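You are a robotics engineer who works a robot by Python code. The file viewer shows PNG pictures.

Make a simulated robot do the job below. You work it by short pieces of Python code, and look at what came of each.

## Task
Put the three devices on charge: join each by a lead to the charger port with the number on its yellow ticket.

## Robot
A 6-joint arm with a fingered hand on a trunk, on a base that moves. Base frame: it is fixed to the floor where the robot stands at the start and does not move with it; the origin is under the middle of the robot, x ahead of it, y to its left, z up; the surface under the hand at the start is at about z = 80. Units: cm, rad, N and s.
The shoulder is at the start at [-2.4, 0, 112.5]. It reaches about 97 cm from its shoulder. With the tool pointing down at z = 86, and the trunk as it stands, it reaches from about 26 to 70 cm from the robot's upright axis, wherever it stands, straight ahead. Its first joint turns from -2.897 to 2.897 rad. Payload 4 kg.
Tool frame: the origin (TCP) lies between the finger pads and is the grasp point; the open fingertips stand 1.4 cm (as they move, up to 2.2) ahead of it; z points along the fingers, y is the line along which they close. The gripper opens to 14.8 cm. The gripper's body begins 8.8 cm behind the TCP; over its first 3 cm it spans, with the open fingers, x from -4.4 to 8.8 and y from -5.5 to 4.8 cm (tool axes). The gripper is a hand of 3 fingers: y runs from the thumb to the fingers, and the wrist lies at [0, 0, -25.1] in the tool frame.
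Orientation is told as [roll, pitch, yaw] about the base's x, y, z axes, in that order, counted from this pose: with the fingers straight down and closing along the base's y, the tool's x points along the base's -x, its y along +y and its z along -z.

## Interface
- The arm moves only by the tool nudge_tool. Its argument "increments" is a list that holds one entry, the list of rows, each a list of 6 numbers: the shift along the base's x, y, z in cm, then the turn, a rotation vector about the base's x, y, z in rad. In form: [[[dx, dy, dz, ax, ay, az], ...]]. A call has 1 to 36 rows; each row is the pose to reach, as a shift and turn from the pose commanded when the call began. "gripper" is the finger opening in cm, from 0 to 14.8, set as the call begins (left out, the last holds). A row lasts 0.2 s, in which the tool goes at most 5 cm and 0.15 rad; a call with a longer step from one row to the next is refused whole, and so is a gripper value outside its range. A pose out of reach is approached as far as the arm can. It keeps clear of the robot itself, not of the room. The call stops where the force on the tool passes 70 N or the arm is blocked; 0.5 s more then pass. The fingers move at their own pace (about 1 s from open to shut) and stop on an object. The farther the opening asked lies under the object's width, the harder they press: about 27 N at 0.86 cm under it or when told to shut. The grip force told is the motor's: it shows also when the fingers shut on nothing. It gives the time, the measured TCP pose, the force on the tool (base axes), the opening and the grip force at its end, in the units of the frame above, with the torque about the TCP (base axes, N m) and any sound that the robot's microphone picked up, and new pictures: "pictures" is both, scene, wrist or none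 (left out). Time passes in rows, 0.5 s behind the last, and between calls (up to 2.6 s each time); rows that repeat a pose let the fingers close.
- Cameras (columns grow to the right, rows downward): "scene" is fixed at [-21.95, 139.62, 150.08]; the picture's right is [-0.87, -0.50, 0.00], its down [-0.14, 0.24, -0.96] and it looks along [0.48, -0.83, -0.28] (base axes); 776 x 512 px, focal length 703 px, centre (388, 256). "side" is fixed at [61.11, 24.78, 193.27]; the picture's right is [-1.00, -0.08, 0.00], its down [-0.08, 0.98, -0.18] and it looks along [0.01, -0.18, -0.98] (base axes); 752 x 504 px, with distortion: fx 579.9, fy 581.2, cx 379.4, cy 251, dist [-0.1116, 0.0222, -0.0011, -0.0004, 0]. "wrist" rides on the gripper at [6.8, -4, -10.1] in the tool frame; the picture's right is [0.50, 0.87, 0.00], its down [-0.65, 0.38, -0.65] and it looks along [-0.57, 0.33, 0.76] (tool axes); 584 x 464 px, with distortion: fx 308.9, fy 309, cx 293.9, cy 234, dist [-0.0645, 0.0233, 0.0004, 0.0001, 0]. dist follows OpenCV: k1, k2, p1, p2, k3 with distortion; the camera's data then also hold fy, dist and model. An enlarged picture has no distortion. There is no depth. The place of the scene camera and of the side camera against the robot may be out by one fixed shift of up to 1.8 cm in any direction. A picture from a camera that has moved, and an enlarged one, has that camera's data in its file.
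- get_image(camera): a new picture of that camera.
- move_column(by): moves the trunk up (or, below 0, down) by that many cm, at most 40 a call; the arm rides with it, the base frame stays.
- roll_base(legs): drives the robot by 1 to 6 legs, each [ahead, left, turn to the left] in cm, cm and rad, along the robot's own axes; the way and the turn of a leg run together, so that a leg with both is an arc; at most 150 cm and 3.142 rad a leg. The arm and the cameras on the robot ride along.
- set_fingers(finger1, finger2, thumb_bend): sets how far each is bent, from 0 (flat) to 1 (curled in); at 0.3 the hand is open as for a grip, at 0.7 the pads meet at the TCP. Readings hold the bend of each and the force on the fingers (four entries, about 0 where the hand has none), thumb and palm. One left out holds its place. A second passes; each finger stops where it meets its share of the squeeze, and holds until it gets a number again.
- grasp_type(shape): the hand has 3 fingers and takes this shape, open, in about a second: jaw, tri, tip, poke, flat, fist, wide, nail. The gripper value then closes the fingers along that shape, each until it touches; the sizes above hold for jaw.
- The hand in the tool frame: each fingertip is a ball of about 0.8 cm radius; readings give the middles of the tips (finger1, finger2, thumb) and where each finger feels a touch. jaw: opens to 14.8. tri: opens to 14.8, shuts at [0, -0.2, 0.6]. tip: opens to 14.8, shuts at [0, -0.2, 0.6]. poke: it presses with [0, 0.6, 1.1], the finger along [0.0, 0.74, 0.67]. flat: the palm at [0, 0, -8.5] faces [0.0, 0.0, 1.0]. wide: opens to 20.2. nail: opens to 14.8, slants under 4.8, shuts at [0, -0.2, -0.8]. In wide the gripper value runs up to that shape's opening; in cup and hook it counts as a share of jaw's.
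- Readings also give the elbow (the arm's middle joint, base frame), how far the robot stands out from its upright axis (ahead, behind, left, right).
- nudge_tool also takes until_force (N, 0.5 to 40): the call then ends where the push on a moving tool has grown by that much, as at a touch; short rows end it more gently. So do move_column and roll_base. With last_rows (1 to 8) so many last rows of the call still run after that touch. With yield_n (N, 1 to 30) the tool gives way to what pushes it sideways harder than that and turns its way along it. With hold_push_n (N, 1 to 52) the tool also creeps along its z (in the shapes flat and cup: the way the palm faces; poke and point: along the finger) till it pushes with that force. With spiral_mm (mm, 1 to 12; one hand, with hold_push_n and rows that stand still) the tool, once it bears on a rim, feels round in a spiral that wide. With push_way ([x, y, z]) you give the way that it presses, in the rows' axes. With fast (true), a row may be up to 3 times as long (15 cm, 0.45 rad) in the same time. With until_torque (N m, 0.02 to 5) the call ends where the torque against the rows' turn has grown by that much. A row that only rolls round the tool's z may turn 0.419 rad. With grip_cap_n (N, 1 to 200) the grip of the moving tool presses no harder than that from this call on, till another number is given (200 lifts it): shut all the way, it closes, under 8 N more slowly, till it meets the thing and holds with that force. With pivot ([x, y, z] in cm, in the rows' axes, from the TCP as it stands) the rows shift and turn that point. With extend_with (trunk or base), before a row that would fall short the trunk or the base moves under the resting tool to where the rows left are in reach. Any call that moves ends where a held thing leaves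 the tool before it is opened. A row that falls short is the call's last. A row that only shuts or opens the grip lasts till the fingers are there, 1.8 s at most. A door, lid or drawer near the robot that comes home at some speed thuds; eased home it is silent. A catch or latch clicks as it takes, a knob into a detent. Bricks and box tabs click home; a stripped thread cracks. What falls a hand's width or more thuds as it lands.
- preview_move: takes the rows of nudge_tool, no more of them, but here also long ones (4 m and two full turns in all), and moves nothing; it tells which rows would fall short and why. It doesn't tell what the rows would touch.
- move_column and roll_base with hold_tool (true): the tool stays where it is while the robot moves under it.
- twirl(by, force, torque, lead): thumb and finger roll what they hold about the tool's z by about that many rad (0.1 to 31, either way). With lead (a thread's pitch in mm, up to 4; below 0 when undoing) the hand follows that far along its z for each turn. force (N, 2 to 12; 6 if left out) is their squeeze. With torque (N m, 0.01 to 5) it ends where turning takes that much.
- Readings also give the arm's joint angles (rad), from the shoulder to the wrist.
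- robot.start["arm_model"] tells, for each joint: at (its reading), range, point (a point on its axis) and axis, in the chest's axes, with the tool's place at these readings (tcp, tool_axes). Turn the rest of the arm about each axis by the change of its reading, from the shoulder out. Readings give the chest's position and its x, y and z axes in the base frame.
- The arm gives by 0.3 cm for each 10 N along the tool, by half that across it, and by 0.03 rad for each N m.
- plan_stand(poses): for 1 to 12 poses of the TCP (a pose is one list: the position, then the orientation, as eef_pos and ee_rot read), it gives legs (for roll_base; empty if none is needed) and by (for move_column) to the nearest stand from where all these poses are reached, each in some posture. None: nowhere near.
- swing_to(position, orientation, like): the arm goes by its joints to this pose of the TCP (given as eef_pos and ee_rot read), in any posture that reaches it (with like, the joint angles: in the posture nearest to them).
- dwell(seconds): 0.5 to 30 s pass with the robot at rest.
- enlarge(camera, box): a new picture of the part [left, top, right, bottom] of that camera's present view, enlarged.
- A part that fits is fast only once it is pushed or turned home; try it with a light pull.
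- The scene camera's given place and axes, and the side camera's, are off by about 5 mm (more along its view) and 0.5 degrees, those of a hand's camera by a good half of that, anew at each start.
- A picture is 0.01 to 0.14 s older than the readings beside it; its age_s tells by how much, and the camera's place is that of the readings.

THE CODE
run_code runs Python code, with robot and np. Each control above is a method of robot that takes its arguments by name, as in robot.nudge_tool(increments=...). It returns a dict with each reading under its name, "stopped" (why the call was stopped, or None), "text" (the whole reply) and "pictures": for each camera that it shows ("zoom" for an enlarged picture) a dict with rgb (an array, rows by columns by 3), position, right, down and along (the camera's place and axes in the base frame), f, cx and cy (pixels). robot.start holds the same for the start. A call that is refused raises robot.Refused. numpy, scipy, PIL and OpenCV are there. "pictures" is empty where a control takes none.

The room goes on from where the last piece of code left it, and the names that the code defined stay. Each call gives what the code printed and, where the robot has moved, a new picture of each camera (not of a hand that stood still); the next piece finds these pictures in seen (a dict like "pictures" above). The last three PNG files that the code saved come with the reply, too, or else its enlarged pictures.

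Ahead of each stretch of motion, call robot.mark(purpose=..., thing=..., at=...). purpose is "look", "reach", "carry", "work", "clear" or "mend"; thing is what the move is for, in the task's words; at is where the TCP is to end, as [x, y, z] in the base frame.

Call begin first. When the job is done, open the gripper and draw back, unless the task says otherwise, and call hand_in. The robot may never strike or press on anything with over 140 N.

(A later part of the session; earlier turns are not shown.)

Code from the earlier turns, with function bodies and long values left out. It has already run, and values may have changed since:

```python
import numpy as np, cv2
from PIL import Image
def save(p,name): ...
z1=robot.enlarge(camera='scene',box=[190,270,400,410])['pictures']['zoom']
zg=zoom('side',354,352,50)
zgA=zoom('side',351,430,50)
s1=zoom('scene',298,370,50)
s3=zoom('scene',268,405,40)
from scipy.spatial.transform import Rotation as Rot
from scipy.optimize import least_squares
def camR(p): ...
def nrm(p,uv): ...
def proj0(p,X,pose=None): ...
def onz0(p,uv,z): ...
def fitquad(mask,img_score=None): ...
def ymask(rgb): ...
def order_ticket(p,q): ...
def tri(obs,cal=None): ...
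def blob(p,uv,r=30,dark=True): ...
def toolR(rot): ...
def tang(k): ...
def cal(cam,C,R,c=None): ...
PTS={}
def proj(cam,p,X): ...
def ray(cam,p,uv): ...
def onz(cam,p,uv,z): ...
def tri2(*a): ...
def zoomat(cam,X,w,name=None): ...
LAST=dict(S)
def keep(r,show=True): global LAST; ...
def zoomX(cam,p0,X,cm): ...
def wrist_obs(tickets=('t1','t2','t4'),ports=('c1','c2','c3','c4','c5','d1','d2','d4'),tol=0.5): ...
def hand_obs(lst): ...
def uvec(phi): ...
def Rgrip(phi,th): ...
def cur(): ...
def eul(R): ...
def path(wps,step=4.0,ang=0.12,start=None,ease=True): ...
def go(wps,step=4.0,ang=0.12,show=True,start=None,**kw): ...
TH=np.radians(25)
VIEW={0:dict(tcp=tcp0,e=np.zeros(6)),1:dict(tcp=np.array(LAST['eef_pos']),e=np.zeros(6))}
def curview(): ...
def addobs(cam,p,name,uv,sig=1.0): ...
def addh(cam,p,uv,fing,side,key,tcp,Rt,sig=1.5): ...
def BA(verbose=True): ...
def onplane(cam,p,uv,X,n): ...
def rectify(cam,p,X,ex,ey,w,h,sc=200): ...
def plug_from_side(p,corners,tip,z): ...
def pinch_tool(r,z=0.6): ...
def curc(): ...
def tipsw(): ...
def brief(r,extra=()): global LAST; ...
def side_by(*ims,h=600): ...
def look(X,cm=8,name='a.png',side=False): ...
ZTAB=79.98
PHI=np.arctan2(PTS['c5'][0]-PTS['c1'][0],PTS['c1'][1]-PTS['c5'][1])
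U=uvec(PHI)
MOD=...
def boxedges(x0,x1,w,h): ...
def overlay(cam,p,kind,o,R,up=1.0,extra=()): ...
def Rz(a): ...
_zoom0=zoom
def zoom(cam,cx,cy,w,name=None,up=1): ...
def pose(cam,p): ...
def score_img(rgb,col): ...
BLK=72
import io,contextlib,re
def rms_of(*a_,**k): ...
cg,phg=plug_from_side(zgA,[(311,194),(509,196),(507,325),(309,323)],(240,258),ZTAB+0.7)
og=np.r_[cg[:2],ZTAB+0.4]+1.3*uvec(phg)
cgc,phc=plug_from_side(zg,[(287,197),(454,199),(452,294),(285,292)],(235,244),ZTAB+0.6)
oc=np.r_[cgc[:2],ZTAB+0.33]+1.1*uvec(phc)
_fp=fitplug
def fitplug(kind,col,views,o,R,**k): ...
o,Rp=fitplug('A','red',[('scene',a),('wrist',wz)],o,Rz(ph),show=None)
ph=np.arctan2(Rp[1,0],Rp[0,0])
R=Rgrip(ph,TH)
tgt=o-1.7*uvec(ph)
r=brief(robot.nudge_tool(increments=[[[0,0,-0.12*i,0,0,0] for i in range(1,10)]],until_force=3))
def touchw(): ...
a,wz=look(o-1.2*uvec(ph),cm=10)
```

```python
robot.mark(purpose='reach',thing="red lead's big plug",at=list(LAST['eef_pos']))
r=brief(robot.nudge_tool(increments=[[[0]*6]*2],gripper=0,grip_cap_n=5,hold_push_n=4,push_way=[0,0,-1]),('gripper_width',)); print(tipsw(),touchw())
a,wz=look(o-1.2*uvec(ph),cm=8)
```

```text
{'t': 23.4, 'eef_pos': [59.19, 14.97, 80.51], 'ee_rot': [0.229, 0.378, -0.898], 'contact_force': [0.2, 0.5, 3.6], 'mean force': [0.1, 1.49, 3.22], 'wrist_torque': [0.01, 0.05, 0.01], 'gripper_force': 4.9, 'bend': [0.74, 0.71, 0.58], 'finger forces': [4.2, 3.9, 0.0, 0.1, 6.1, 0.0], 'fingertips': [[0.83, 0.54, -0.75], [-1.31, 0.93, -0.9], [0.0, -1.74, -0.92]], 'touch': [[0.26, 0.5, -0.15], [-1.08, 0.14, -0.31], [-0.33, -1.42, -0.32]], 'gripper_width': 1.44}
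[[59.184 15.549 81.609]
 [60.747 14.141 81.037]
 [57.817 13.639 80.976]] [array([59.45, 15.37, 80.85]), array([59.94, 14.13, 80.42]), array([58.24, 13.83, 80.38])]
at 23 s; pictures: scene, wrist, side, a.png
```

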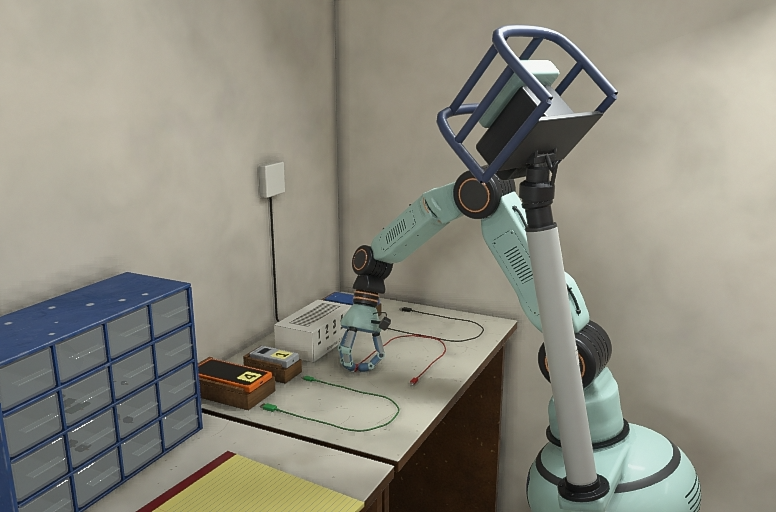

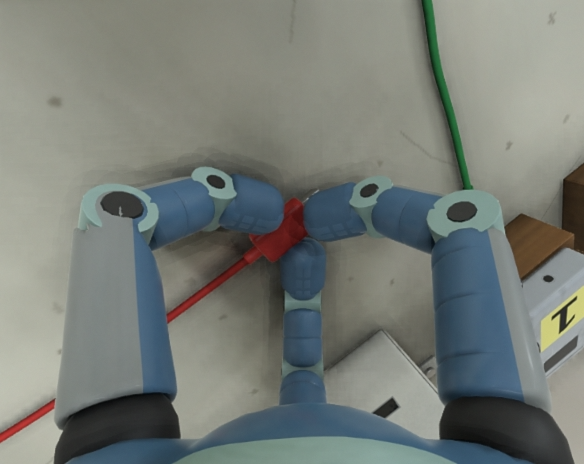

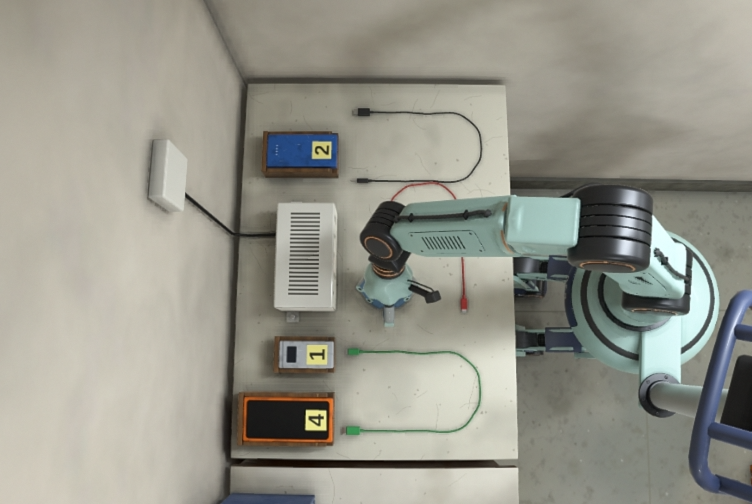

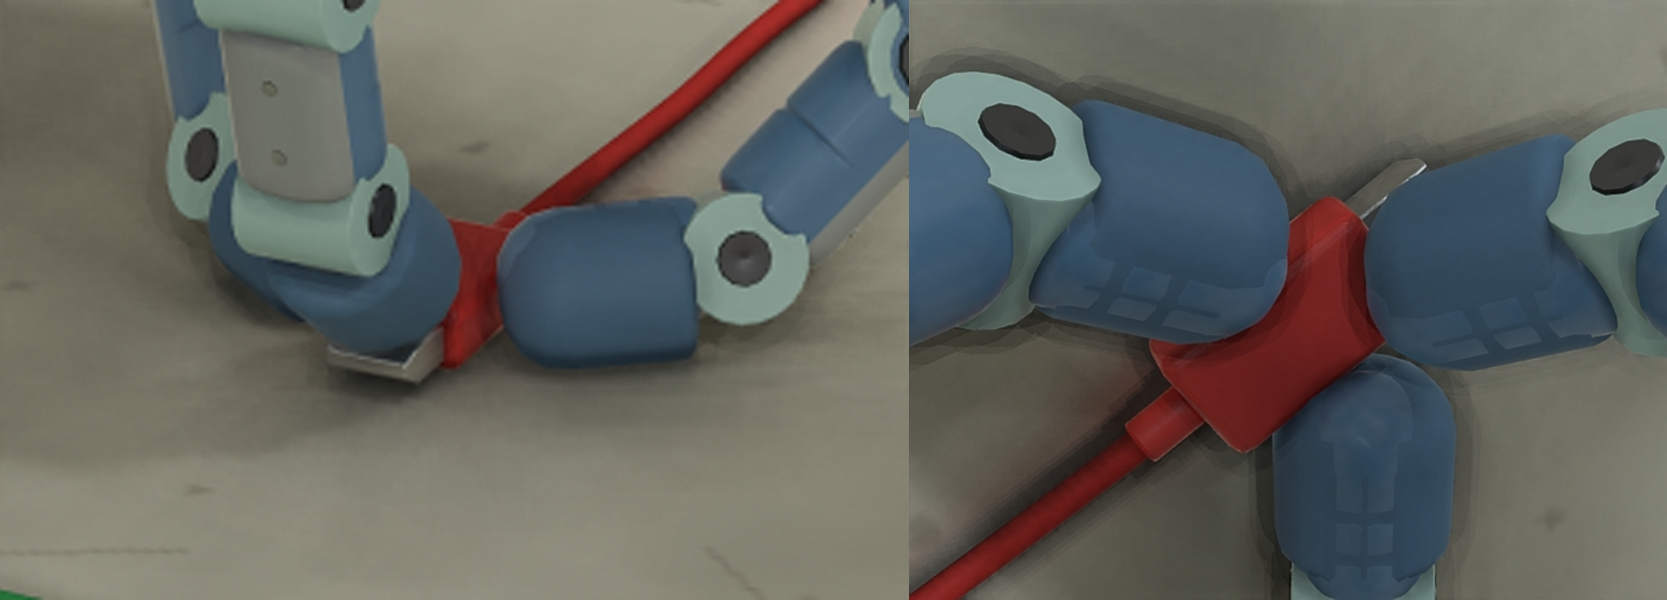

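```python
r=brief(robot.set_fingers(finger1=0.03),('gripper_width','shape')); print(tipsw(),touchw())
a,wz=look(o-1.2*uvec(ph),cm=8)
```

```text
{'t': 24.7, 'eef_pos': [59.18, 14.96, 80.48], 'ee_rot': [0.229, 0.378, -0.898], 'contact_force': [0.7, 0.8, 1.9], 'mean force': [-0.24, 0.46, 2.57], 'wrist_torque': [-0.03, 0.02, -0.04], 'gripper_force': 5.3, 'bend': [0.68, 0.71, 0.58], 'finger forces': [0.1, 3.8, 0.0, 0.0, 6.0, 0.1], 'fingertips': [[1.7, 0.97, -0.36], [-1.36, 0.99, -0.82], [0.0, -1.74, -0.92]], 'touch': [None, [-0.99, 0.34, -0.44], [-0.47, -1.48, -0.24]], 'gripper_width': 1.77, 'shape': 'fingers'}
[[59.002 16.569 81.638]
 [60.812 14.161 80.929]
 [57.807 13.629 80.946]] [None, array([60.05, 14.24, 80.58]), array([58.26, 13.72, 80.21])]
at 25 s; pictures: scene, wrist, side, a.png
```

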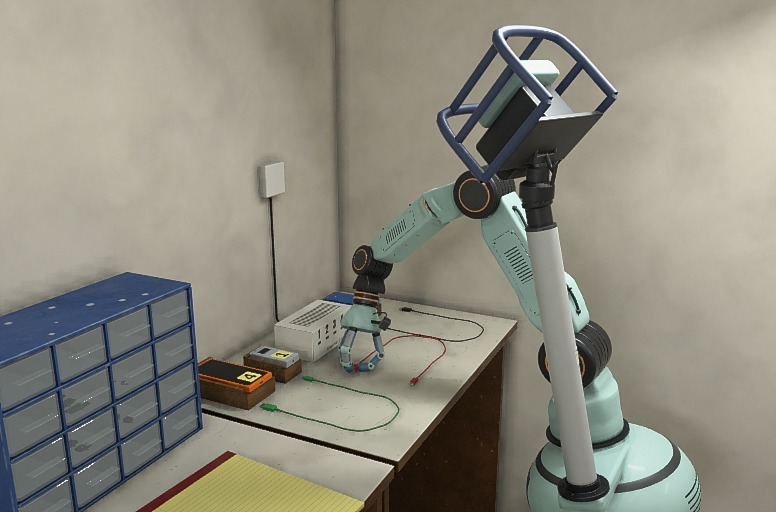

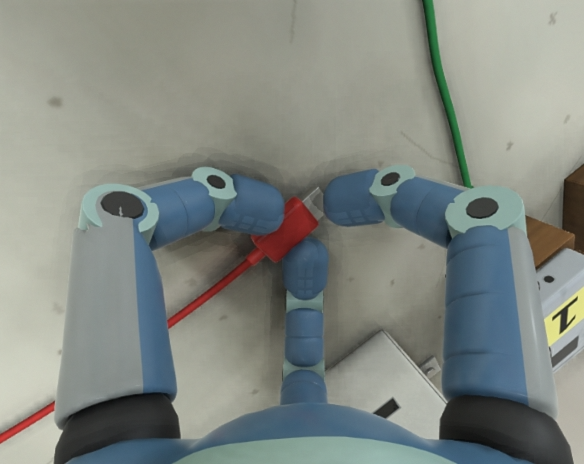

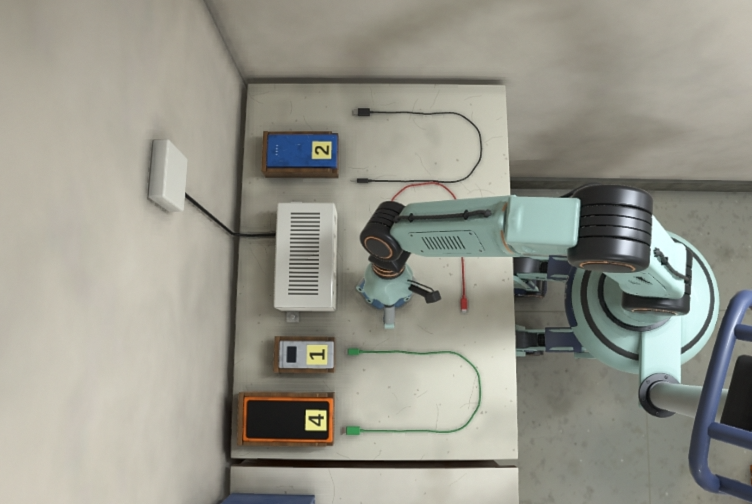

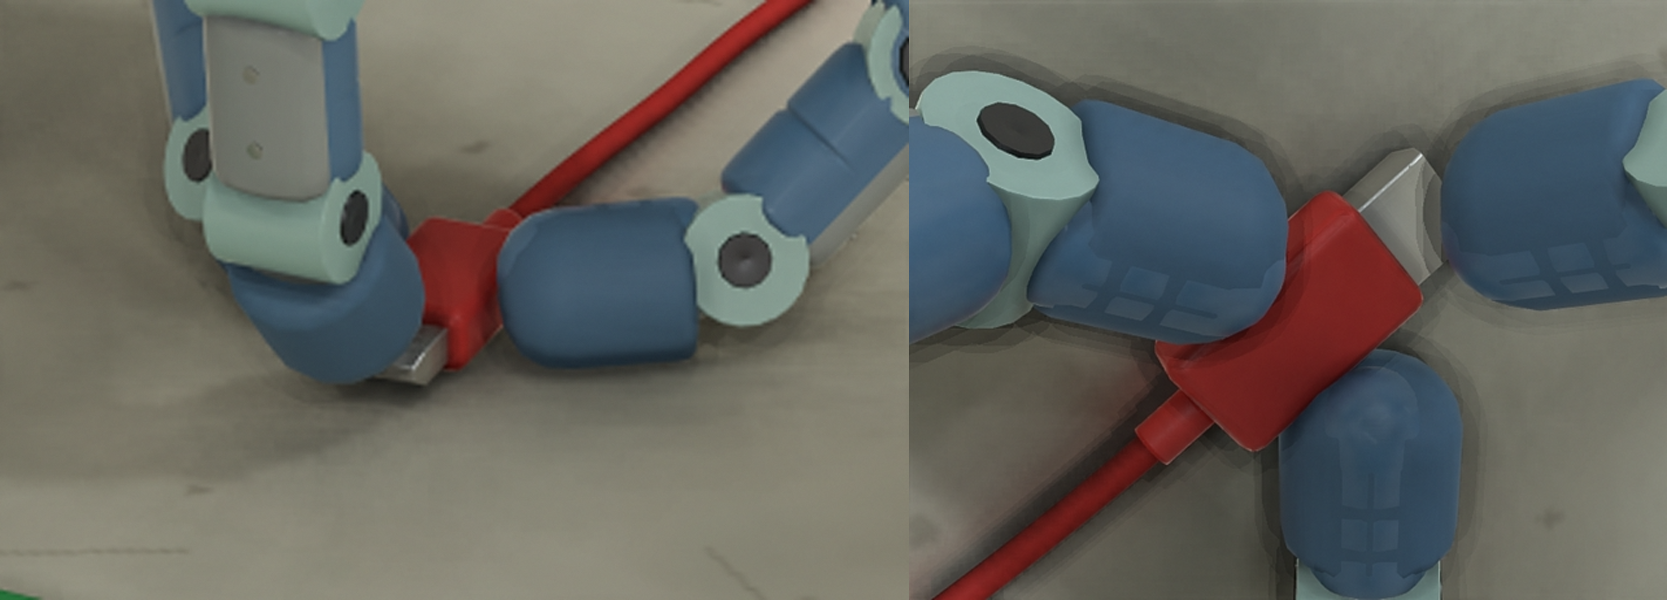

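```python
robot.mark(purpose='carry',thing="red lead's big plug",at=[67.0,9.6,84.4])
r=brief(robot.nudge_tool(increments=[[[0,0,z,0,0,0] for z in (0.3,0.8,1.5,2.3,3.1,3.7,4.0)]]),('gripper_width','shape')); print(tipsw(),touchw())
a,wz=look(o-1.2*uvec(ph)+[0,0,4],cm=8)
```

```text
{'t': 26.6, 'eef_pos': [59.43, 14.69, 84.09], 'ee_rot': [0.229, 0.378, -0.898], 'contact_force': [-0.7, 0.3, 0.0], 'wrist_torque': [0.02, 0.0, -0.04], 'gripper_force': 3.5, 'bend': [0.57, 0.71, 0.59], 'finger forces': [0.0, 3.3, 0.0, 0.1, 3.3, 0.0], 'fingertips': [[3.03, 1.69, 0.01], [-1.37, 0.88, -0.94], [0.01, -1.8, -0.76]], 'touch': [None, [-1.06, 0.18, -0.35], [-0.37, -1.2, -0.4]], 'gripper_width': 3.21, 'shape': 'fingers'}
[[59.05  17.812 85.556]
 [60.983 13.773 84.621]
 [57.995 13.402 84.402]] [None, array([60.21, 13.87, 84.05]), array([58.69, 13.6 , 84.06])]
at 27 s; pictures: scene, wrist, side, a.png
```

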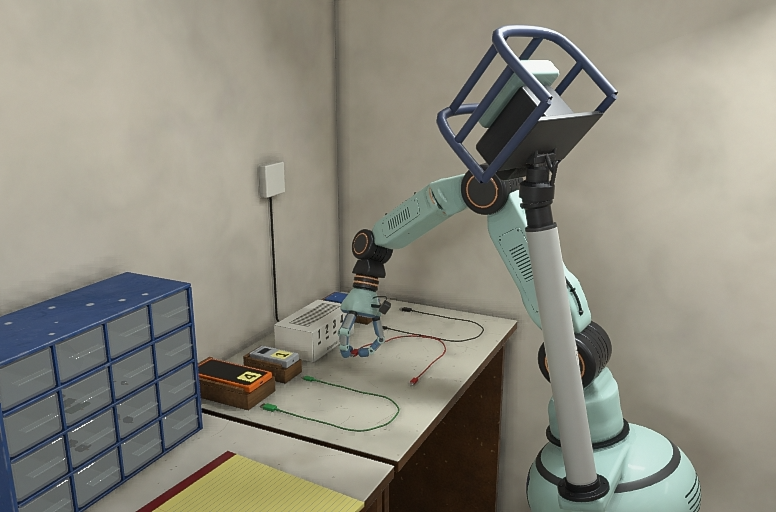

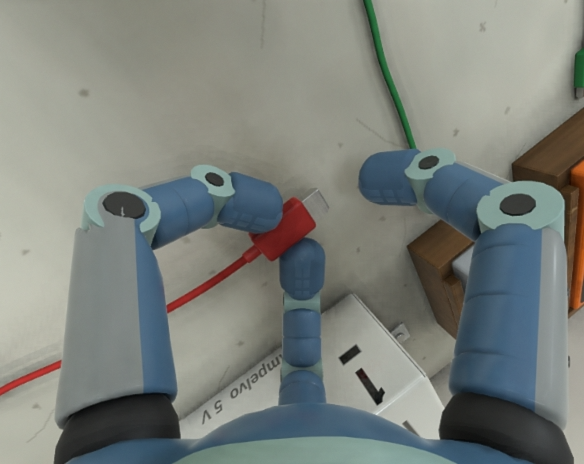

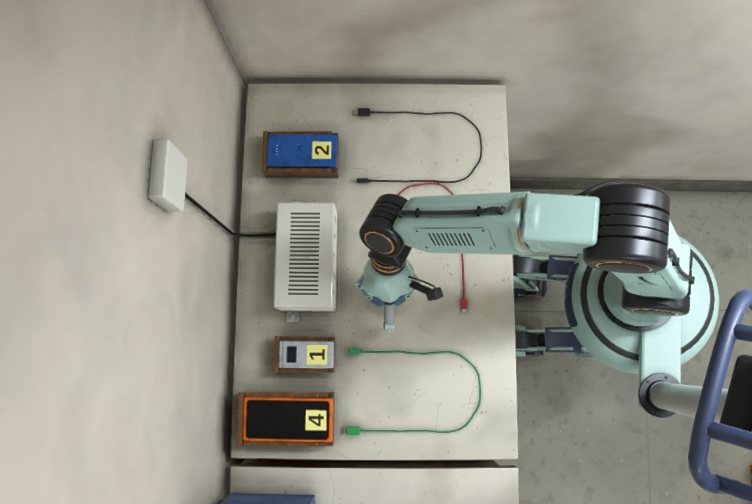

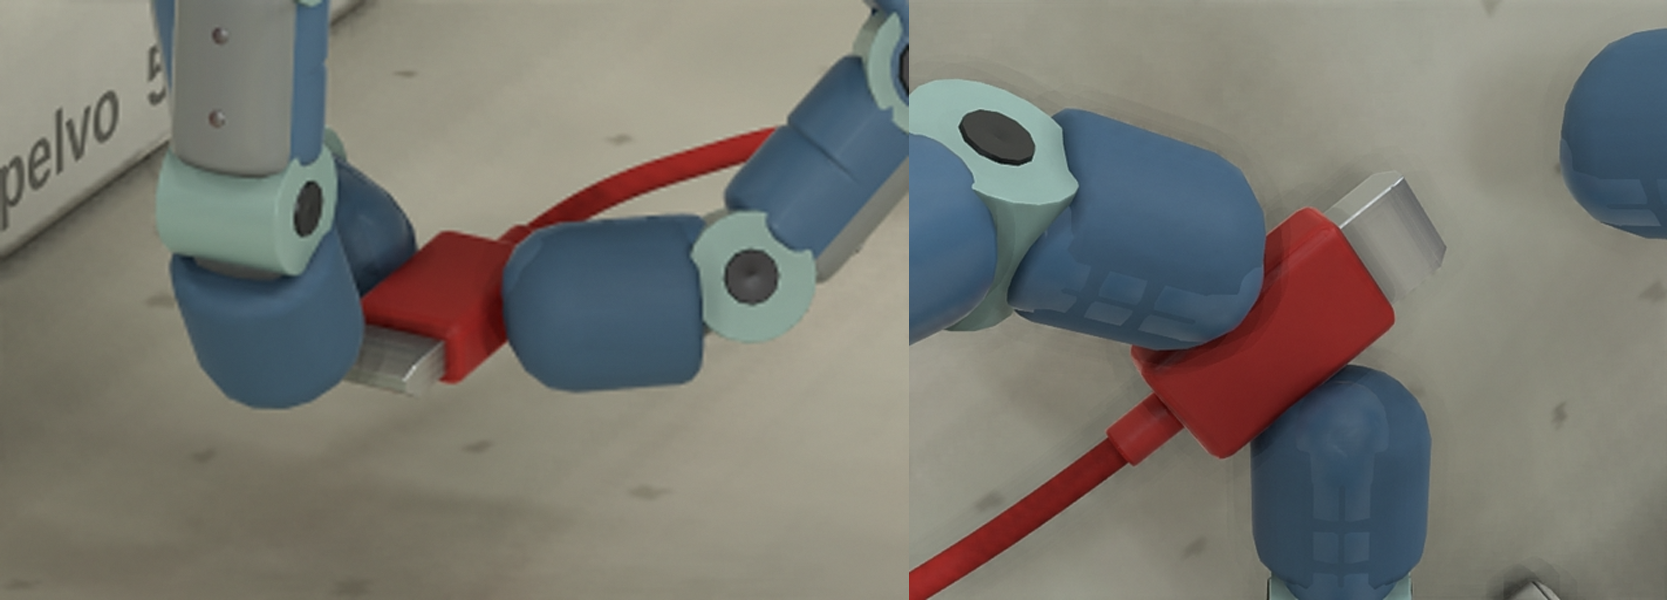

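```python
o,Rp=fitplug('A','red',[('scene',a),('wrist',wz)],o+[0.1,0,3.65],Rz(ph))
p_,R_=cur(); oT=R_.T@(o-p_); RT=R_.T@Rp; print(oT)
r=brief(robot.set_fingers(finger1=0.03),('gripper_width','shape'))
```

```text
plug o [59.421 14.916 84.131] roll,pitch(+ = nose down),yaw [-2.8  0.5 95.9] rms [(34, 0.017), (47, 0.009)]
[0.185 0.124 0.058]
{'t': 27.8, 'eef_pos': [59.43, 14.69, 84.08], 'ee_rot': [0.232, 0.377, -0.895], 'contact_force': [0.1, 0.1, 0.5], 'mean force': [-0.1, 0.16, -0.41], 'wrist_torque': [0.01, -0.03, 0.0], 'gripper_force': 3.5, 'bend': [0.5, 0.71, 0.59], 'finger forces': [0.0, 3.3, 0.0, 0.0, 3.5, 0.1], 'fingertips': [[4.02, 2.27, 0.37], [-1.37, 0.88, -0.94], [0.01, -1.8, -0.76]], 'touch': [None, [-1.16, 0.19, -0.3], [-0.29, -1.24, -0.33]], 'gripper_width': 4.37, 'shape': 'fingers'}
at 28 s; pictures: scene, wrist, side, a.png
```

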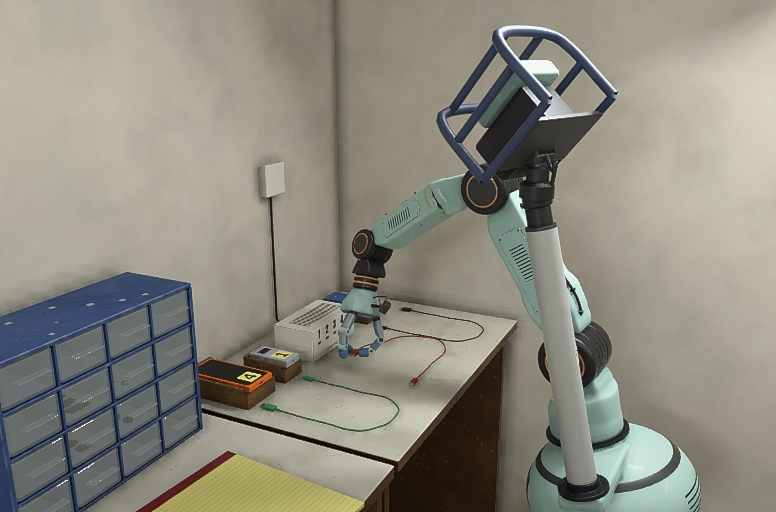

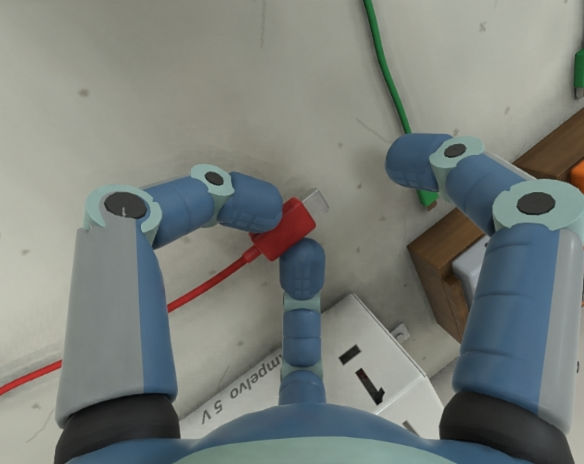

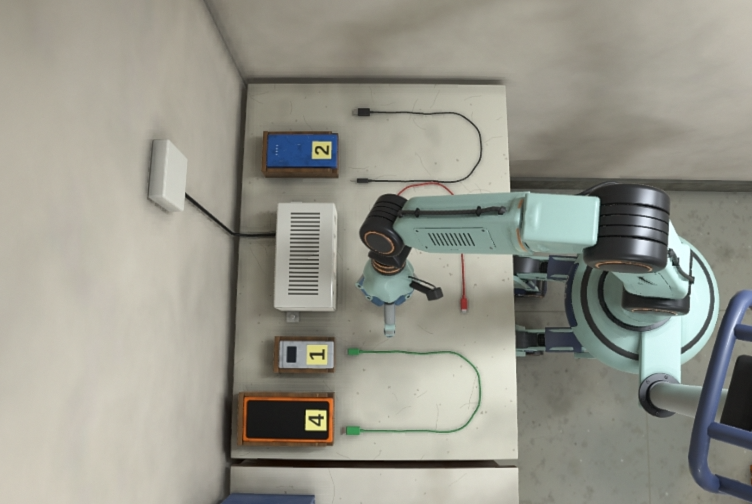

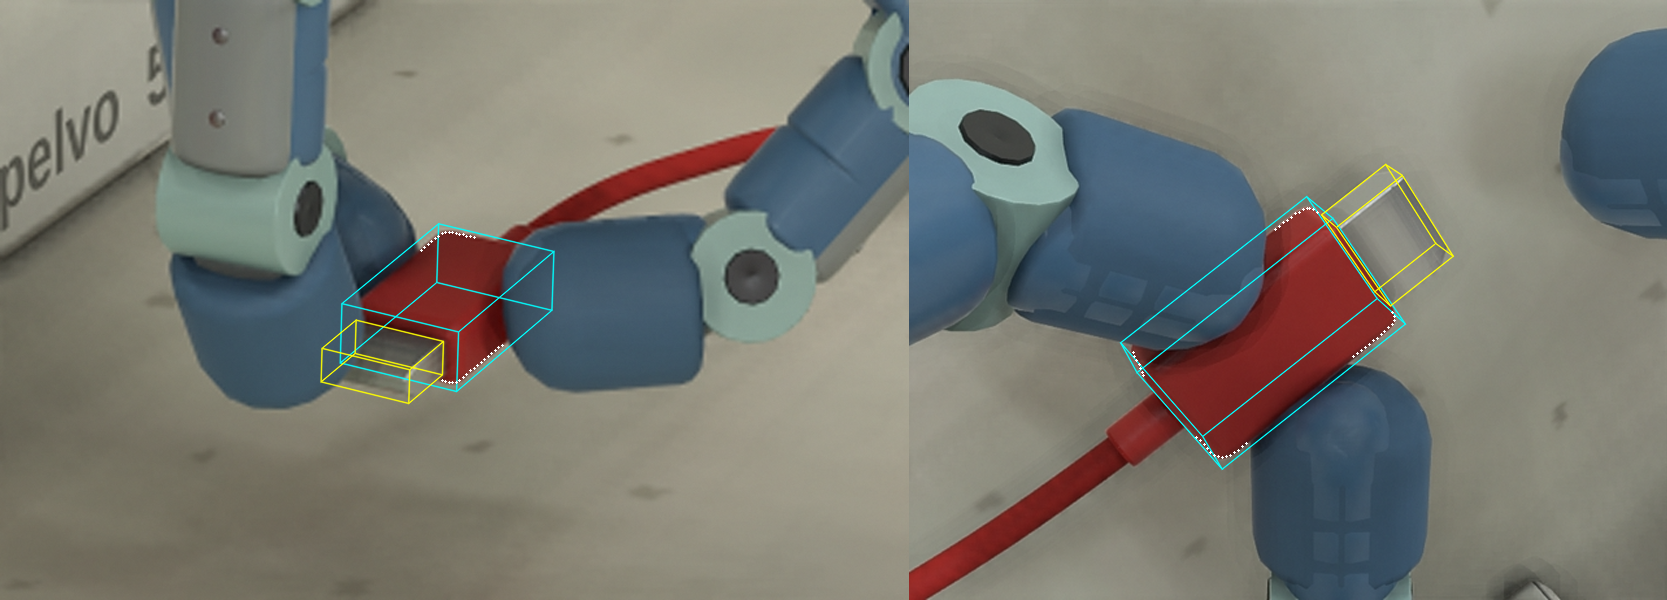

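```python
RU=Rz(PHI)
def tool_for(o_w,Rp_w):
    R=Rp_w@RT.T; return o_w-R@oT,R
def lvl(RT_):  # in-hand rotation as is
    return RT_
pt,Rt_=tool_for(PTS['c2']-9.8*U+[0,0,0.6],RU@Rot.from_euler('x',-0.03).as_matrix())
print(pt,eul(Rt_))
r=go([(pt,Rt_)],step=1.5,ang=0.075,show=False,grip_cap_n=12); brief(r,('gripper_width','joint angles'))
print(tipsw())
p_,R_=cur(); o=p_+R_@oT; Rp=R_@RT
a,wz=look(o-0.8*U,cm=7)
o,Rp=fitplug('A','red',[('scene',a),('wrist',wz)],o,Rp)
```

```text
[60.106  8.953 84.738] [ 0.217  0.394 -2.5  ]
{'t': 33.1, 'eef_pos': [59.86, 9.1, 85.03], 'ee_rot': [0.218, 0.394, -2.5], 'contact_force': [0.3, -0.5, -0.6], 'wrist_torque': [0.01, -0.03, 0.01], 'gripper_force': 3.0, 'bend': [0.38, 0.71, 0.58], 'finger forces': [0.0, 3.2, 0.1, 0.0, 3.2, 0.0], 'fingertips': [[5.88, 3.42, 0.26], [-1.37, 0.88, -0.94], [0.07, -1.76, -0.81]], 'touch': [None, [-1.21, 0.22, -0.36], [-0.44, -1.18, -0.57]], 'gripper_width': 6.39, 'joint angles': [-0.026, -0.051, 0.0, 2.145, 0.101, 0.374, 0.909]}
[[66.092  9.518 87.736]
 [58.898  7.563 85.527]
 [58.652 10.561 85.436]]
plug o [60.02   8.919 84.761] roll,pitch(+ = nose down),yaw [-1.1 -0.   4.7] rms [(52, 0.004)]
at 33 s; pictures: scene, wrist, side, a.png
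```

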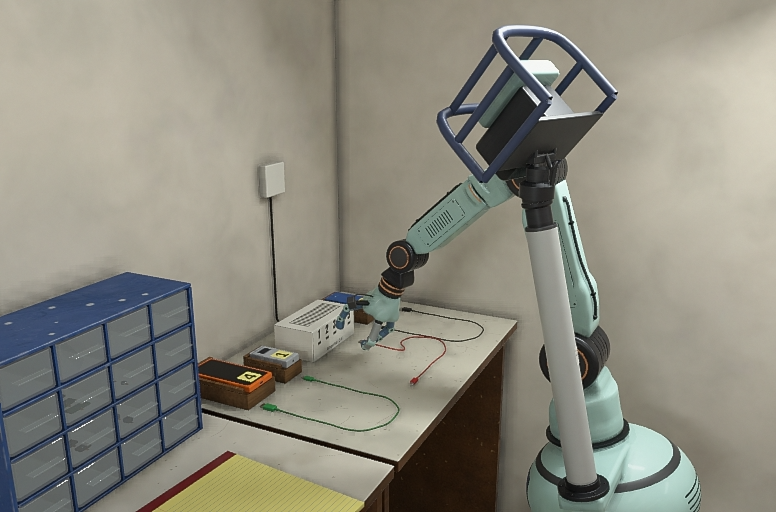

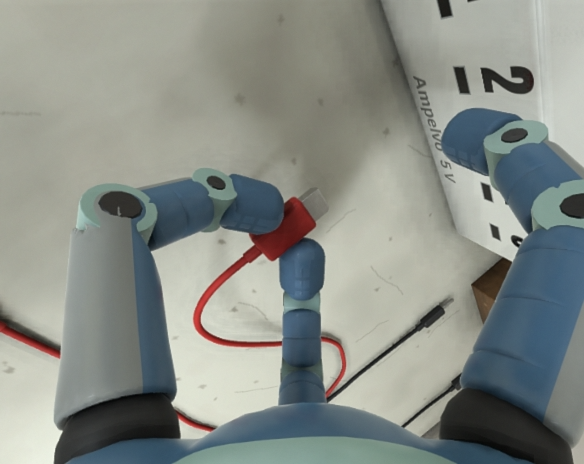

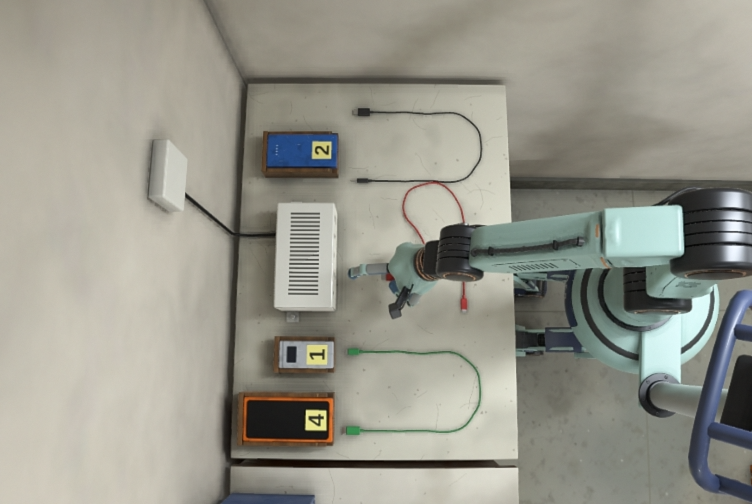

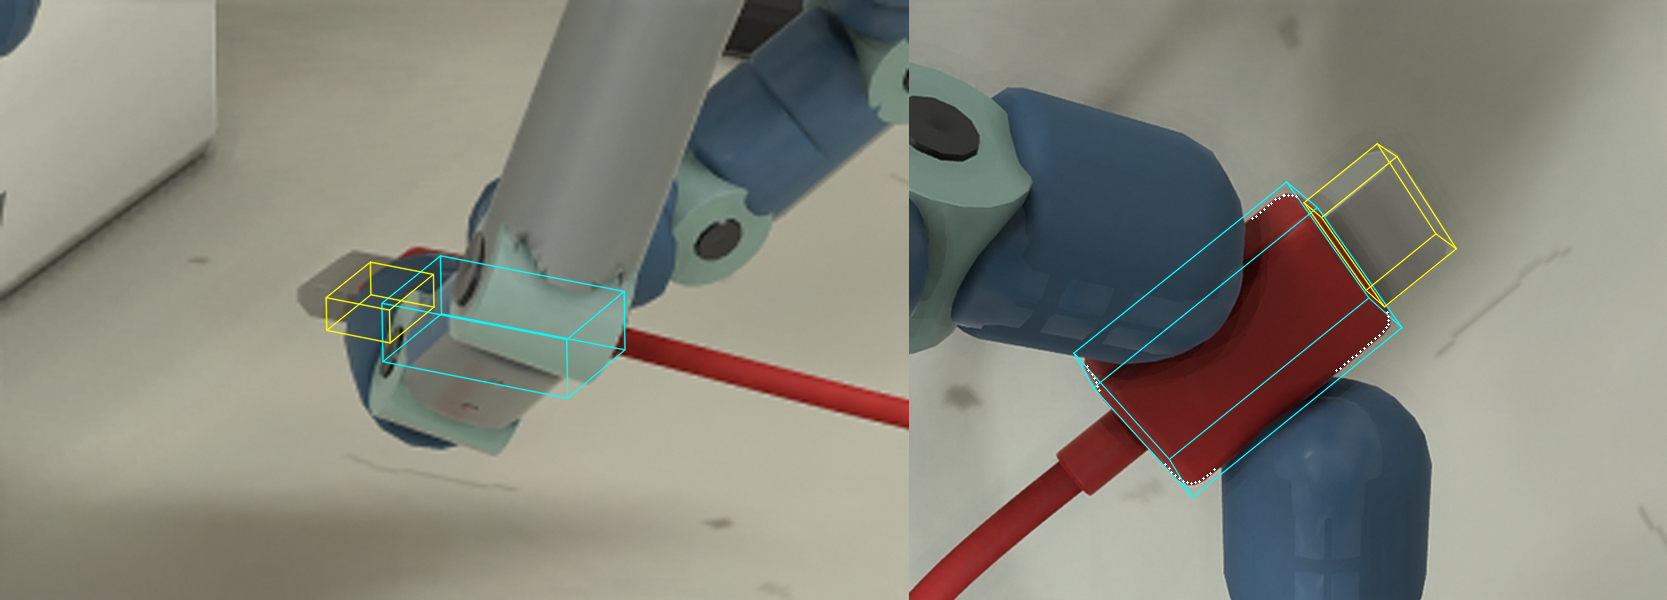

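```python
r=brief(robot.set_fingers(finger1=0.0),('gripper_width','shape'))
wrist_obs(tickets=(),ports=('c1','c2','c4','c5'),tol=0.7)
BA()
```

```text
{'t': 34.1, 'eef_pos': [59.86, 9.11, 85.03], 'ee_rot': [0.217, 0.398, -2.498], 'contact_force': [-0.3, -0.6, -0.9], 'mean force': [0.08, 0.02, -0.06], 'wrist_torque': [0.0, 0.0, -0.03], 'gripper_force': 2.8, 'bend': [0.26, 0.71, 0.99], 'finger forces': [0.0, 2.9, 0.1, 0.1, 2.9, 0.0], 'fingertips': [[7.65, 4.39, -0.25], [-1.37, 0.88, -0.94], [0.01, -1.69, -0.84]], 'touch': [None, [-1.13, 0.21, -0.36], [-0.47, -1.17, -0.71]], 'gripper_width': 8.26, 'shape': 'fingers'}
[('c2', array([-0.24,  0.29]), np.float64(1.09)), ('c4', array([-0.26,  0.29]), np.float64(1.04)), ('c5', array([-0.27,  0.28]), np.float64(1.01))]
cost 31.058292379518395 n 326
{'scene': array([-0.253, -0.651,  0.881,  0.002, -0.004, -0.006]), 'side': array([-0.512, -0.543,  1.225,  0.003,  0.003, -0.001]), 'wrist': array([-0.309,  0.228, -0.264,  0.001, -0.004,  0.   ])} shift [-0.354 -0.554  0.977] {'a2': array([ 6.691, -4.846,  0.958]), 'a3': array([ 7.844, -1.646,  0.876])}
[[-0.009  0.042 -0.002  0.002 -0.001  0.   ]
 [ 0.029 -0.045 -0.016 -0.    -0.001 -0.   ]
 [-0.068 -0.038  0.004 -0.001  0.002 -0.002]
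 [-0.088  0.035  0.034 -0.001 -0.     0.001]
 [ 0.017 -0.051  0.025  0.    -0.    -0.   ]
 [ 0.139  0.059  0.021 -0.    -0.     0.002]]
bad [] []
c1 [69.693 13.282 84.175] [0.051 0.042 0.031]
c2 [69.963  9.695 84.173] [0.051 0.041 0.033]
c4 [70.506  2.503 84.174] [0.052 0.045 0.033]
c5 [70.772 -1.091 84.175] [0.054 0.046 0.033]
d1 [68.862 24.558 84.173] [0.055 0.045 0.033]
d2 [ 71.837 -15.337  84.173] [0.067 0.056 0.033]
d4 [67.971 36.53  84.173] [0.065 0.053 0.033]
at 34 s; pictures: scene, wrist, side, 192_zoom.png, 193_zoom.png, 194_zoom.png
```

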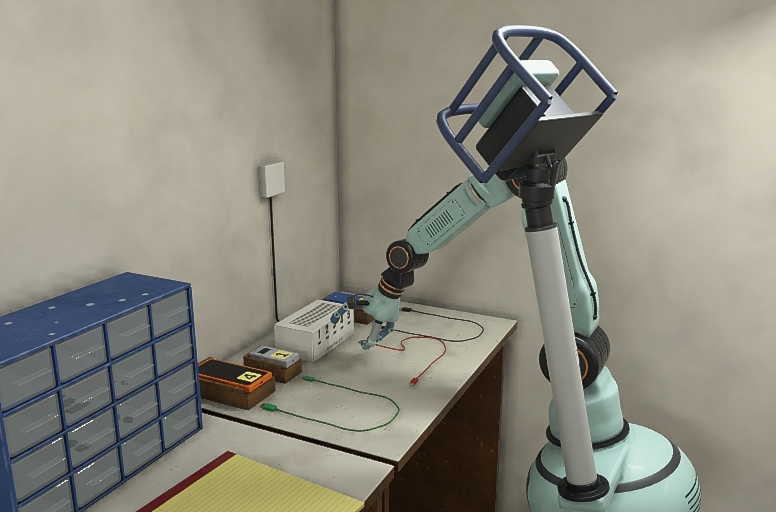

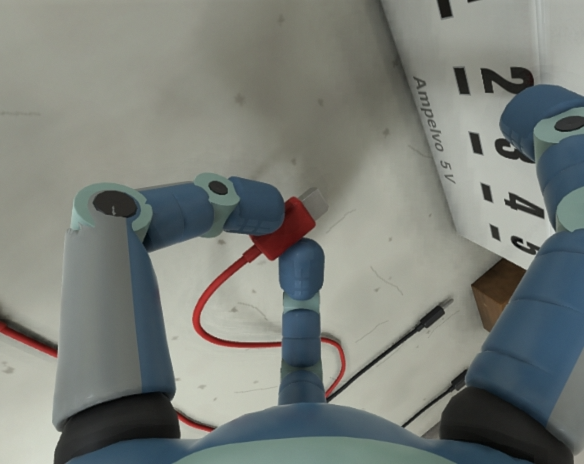

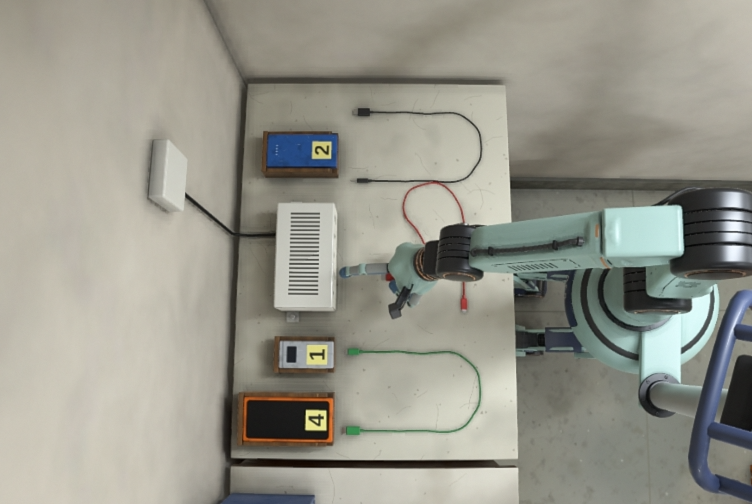

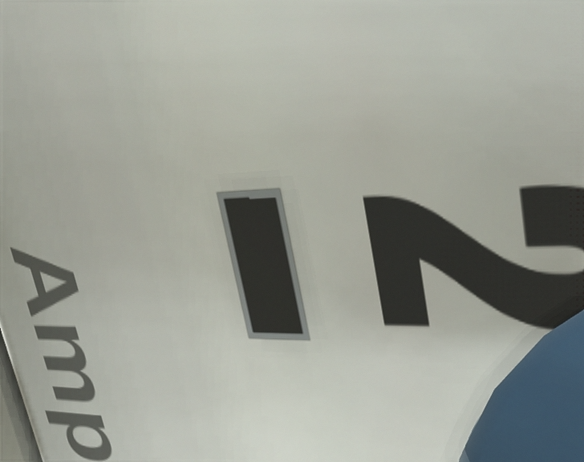

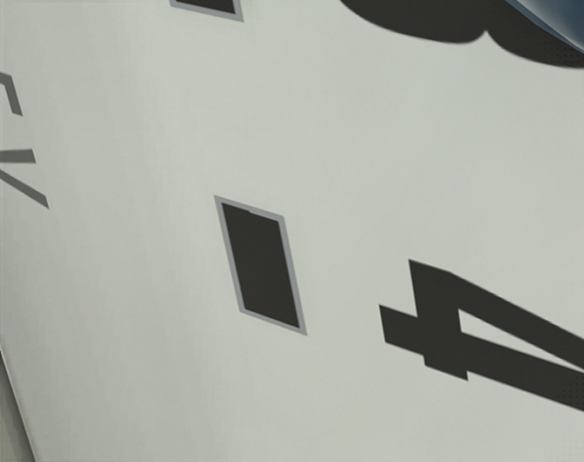

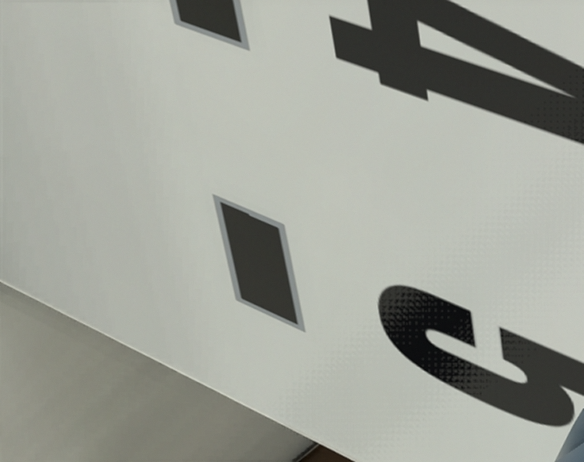

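```python
print('charger top',onplane('scene',z1,(455,228),PTS['c1'],U),onplane('scene',z1,(457,337),PTS['c1'],U))
MOD['A'].update(ch=0.2,cy=0.1,cz=0.1); MOD['C'].update(ch=0.18,cy=0.08,cz=0.07); MOD['J'].update(ch=0.2,cy=0.11,cz=0.11)
def metal_pts(kind):
    m=MOD[kind]
    if kind=='J':
        an=np.arange(16)*np.pi/8
        return np.array([[x,r*np.cos(t),r*np.sin(t)] for x,r in ((0,m['mw']),(m['l']-m['ch'],m['mw']),(m['l'],m['mw']-m['cy'])) for t in an])
    return np.array([[x,sy*w,sz*h] for x,w,h in ((0,m['mw'],m['mh']),(m['l']-m['ch'],m['mw'],m['mh']),(m['l'],m['mw']-m['cy'],m['mh']-m['cz'])) for sy in (-1,1) for sz in (-1,1)])
def pin(p,CR,X):
    Y=(X-CR[0])@CR[1]; return np.c_[p['f']*Y[:,0]/Y[:,2]+p['cx'],p['f']*Y[:,1]/Y[:,2]+p['cy']],Y[:,2].mean()
def draw_model(cam,p,kind,o,R,up,extra=(),body=True):
    m=MOD[kind]; rad=m['rad']; CR=pose(cam,p)
    im=cv2.resize(p['rgb'],None,fx=up,fy=up,interpolation=cv2.INTER_CUBIC)
    def poly(q,col):
        h=cv2.convexHull(((q+0.5)*up-0.5).astype(np.float32)); cv2.polylines(im,[np.round(h*16).astype(np.int32)],True,col,1,cv2.LINE_AA,4)
    inner=np.array([[x,y,z] for x in (-m['L']+rad,-rad) for y in (-m['w']+rad,m['w']-rad) for z in (-m['h']+rad,m['h']-rad)])
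    q,d=pin(p,CR,o+inner@R.T); an=np.arange(16)*np.pi/8
    if body: poly((q[:,None]+rad*p['f']/d*np.c_[np.cos(an),np.sin(an)][None]).reshape(-1,2),(0,255,255))
    poly(pin(p,CR,o+metal_pts(kind)@R.T)[0],(255,255,0))
    for X in extra:
        q=(pin(p,CR,np.array([X]))[0][0]+0.5)*up-0.5; cv2.drawMarker(im,(int(round(q[0])),int(round(q[1]))),(255,0,255),cv2.MARKER_CROSS,14,1)
    return im
def show_model(views,kind,o,R,extra=(),name='a.png',h=600):
    Image.fromarray(np.hstack([draw_model(c,p,kind,o,R,h/p['rgb'].shape[0]*1.001,extra)[:h] for c,p in views])).save(name)
# check the metal's form on plugs lying flat
og,Rg=fitplug('A','green',[('scene',s3),('side',zgA)],og,Rz(phg),free=(0,1,2,5),show=None)
oc,Rc=fitplug('C','green',[('scene',s1),('side',zg)],oc,Rz(phc),free=(0,1,2,5),show=None)
def crop(cam,p,kind,o,R,cm=2.2):
    CR=pose(cam,p); q,d=pin(p,CR,np.array([o+R@[0.4,0,0]])); up=400/(cm*p['f']/d)
    im=draw_model(cam,p,kind,o,R,up); c=((q[0]+0.5)*up).astype(int); im=np.pad(im,((200,200),(200,200),(0,0)))
    return im[c[1]:c[1]+400,c[0]:c[0]+400]
Image.fromarray(np.hstack([crop('scene',s3,'A',og,Rg),crop('side',zgA,'A',og,Rg),crop('scene',s1,'C',oc,Rc),crop('side',zg,'C',oc,Rc)])).save('b.png')
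p_,R_=cur(); a,wz=look(p_,cm=6)
o,Rp=fitplug('A','red',[('wrist',wz)],curc()[0]+curc()[1]@oT,curc()[1]@RT,show=None)
show_model([('scene',a),('wrist',wz)],'A',o,Rp)
```

```text
charger top [[69.494 15.889 87.843]] [[69.485 16.008 80.316]]
plug o [65.459 38.733 80.406] roll,pitch(+ = nose down),yaw [0. 0. 4.] rms [(124, 0.013), (150, 0.013)]
plug o [66.453 23.756 80.331] roll,pitch(+ = nose down),yaw [0.  0.  3.9] rms [(92, 0.01), (121, 0.009)]
plug o [60.193  9.037 84.72 ] roll,pitch(+ = nose down),yaw [-0.5  0.9  4.4] rms [(61, 0.004)]
at 34 s; pictures: b.png, a.png
```

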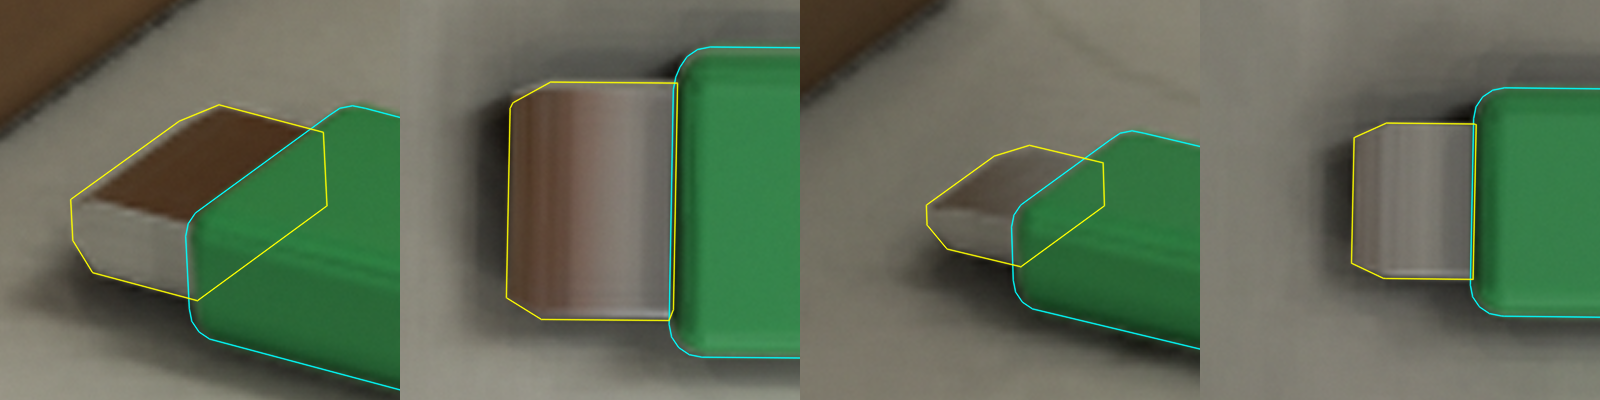

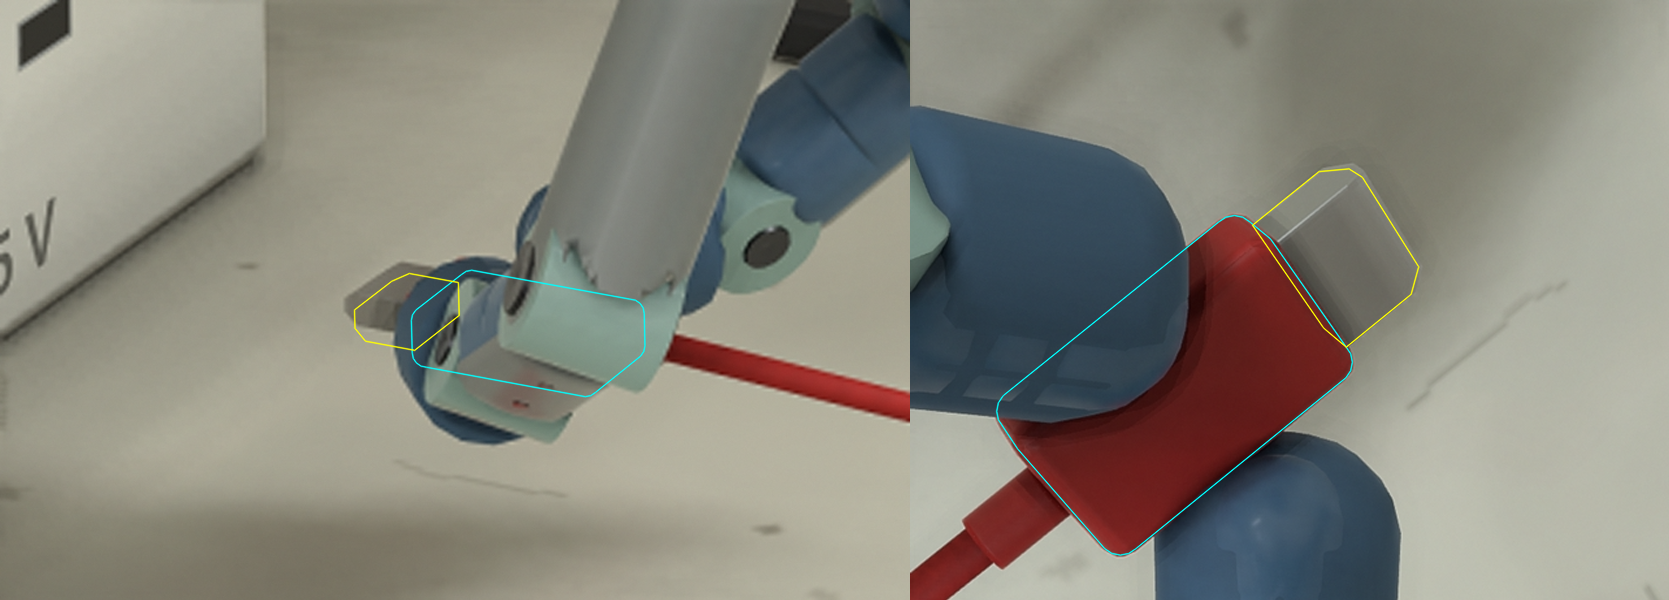

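```python
MOD['A'].update(cy=0.07,cz=0.13)
from scipy.ndimage import map_coordinates
def tipshift(cam,p,kind,col,o,R,rng=0.3):
    m=MOD[kind]; CR=pose(cam,p); q,d=pin(p,CR,o+metal_pts(kind)@R.T); sc=p['f']/d
    h=cv2.convexHull(q.astype(np.float32)).reshape(-1,2).astype(float)
    P=[];N=[]
    for a_,b_ in zip(h,np.roll(h,-1,0)):
        L=np.linalg.norm(b_-a_); n=np.array([(b_-a_)[1],-(b_-a_)[0]])/(L+1e-9)
        for t in np.arange(0.5,L,1.5): P.append(a_+(b_-a_)*t/L); N.append(n)
    P=np.array(P);N=np.array(N)
    bq=pin(p,CR,o+np.array([[x,y,z] for x in (-m['L'],0.08) for y in (-m['w'],m['w']) for z in (-m['h'],m['h'])])@R.T)[0]
    bh=cv2.convexHull(bq.astype(np.float32))
    ok=np.array([cv2.pointPolygonTest(bh,(float(a_[0]),float(a_[1])),False)<0 for a_ in P]); P=P[ok];N=N[ok]
    g=cv2.GaussianBlur(p['rgb'].astype(np.float32).mean(2),(0,0),1.6)
    gy,gx=np.gradient(g)
    mask,fing=score_img(p['rgb'],col)
    bad=cv2.dilate(cv2.morphologyEx(fing.astype(np.uint8),cv2.MORPH_OPEN,np.ones((5,5))),np.ones((9,9)))>0
    gx[bad]=0; gy[bad]=0
    k=int(rng*sc); S_=np.zeros((2*k+1,2*k+1))
    for i in range(-k,k+1):
        X=P[None,:,0]+np.arange(-k,k+1)[:,None]; Y=P[None,:,1]+i+0*X
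        a_=map_coordinates(gx,[Y,X],order=1); b_=map_coordinates(gy,[Y,X],order=1)
        dn=np.abs(a_*N[:,0]+b_*N[:,1]); dt=np.abs(a_*N[:,1]-b_*N[:,0])
        S_[i+k]=np.sqrt(np.maximum(dn-dt,0)).mean(1)
    i,j=np.unravel_index(np.argmax(cv2.GaussianBlur(S_,(0,0),1)),S_.shape)
    X=np.array([m['l']*0.7,0,0])
    return (cam,p,X,pin(p,CR,np.array([o+R@X]))[0][0]+[j-k,i-k]),np.array([j-k,i-k])/sc
def heldfit(kind,col,a,wz,o,R,extra=(),useclick=True,scene_body=False,rng=0.3):
    o,R=fitplug(kind,col,[('wrist',wz)],o,R,free=(0,1,2,5),show=None,verbose=False)
    for it in range(2):
        ck,s=tipshift('scene',a,kind,col,o,R,rng if it==0 else 0.08); print('scene shift',s)
        o,R=fitplug(kind,col,[('wrist',wz)]+([('scene',a)] if scene_body and it else []),o,R,clicks=[ck],show=None,verbose=it==1)
    show_model([('scene',a),('wrist',wz)],kind,o,R,extra)
    return o,R
o,Rp=heldfit('A','red',a,wz,o,Rp)
p_,R_=curc(); print(R_.T@(o-p_))
```

```text
scene shift [-0.089 -0.177]
scene shift [-0.044  0.015]
plug o [60.201  9.173 84.948] roll,pitch(+ = nose down),yaw [6.6 1.2 4.5] rms [(61, 0.015)]
[0.111 0.082 0.18 ]
at 34 s; pictures: a.png
```

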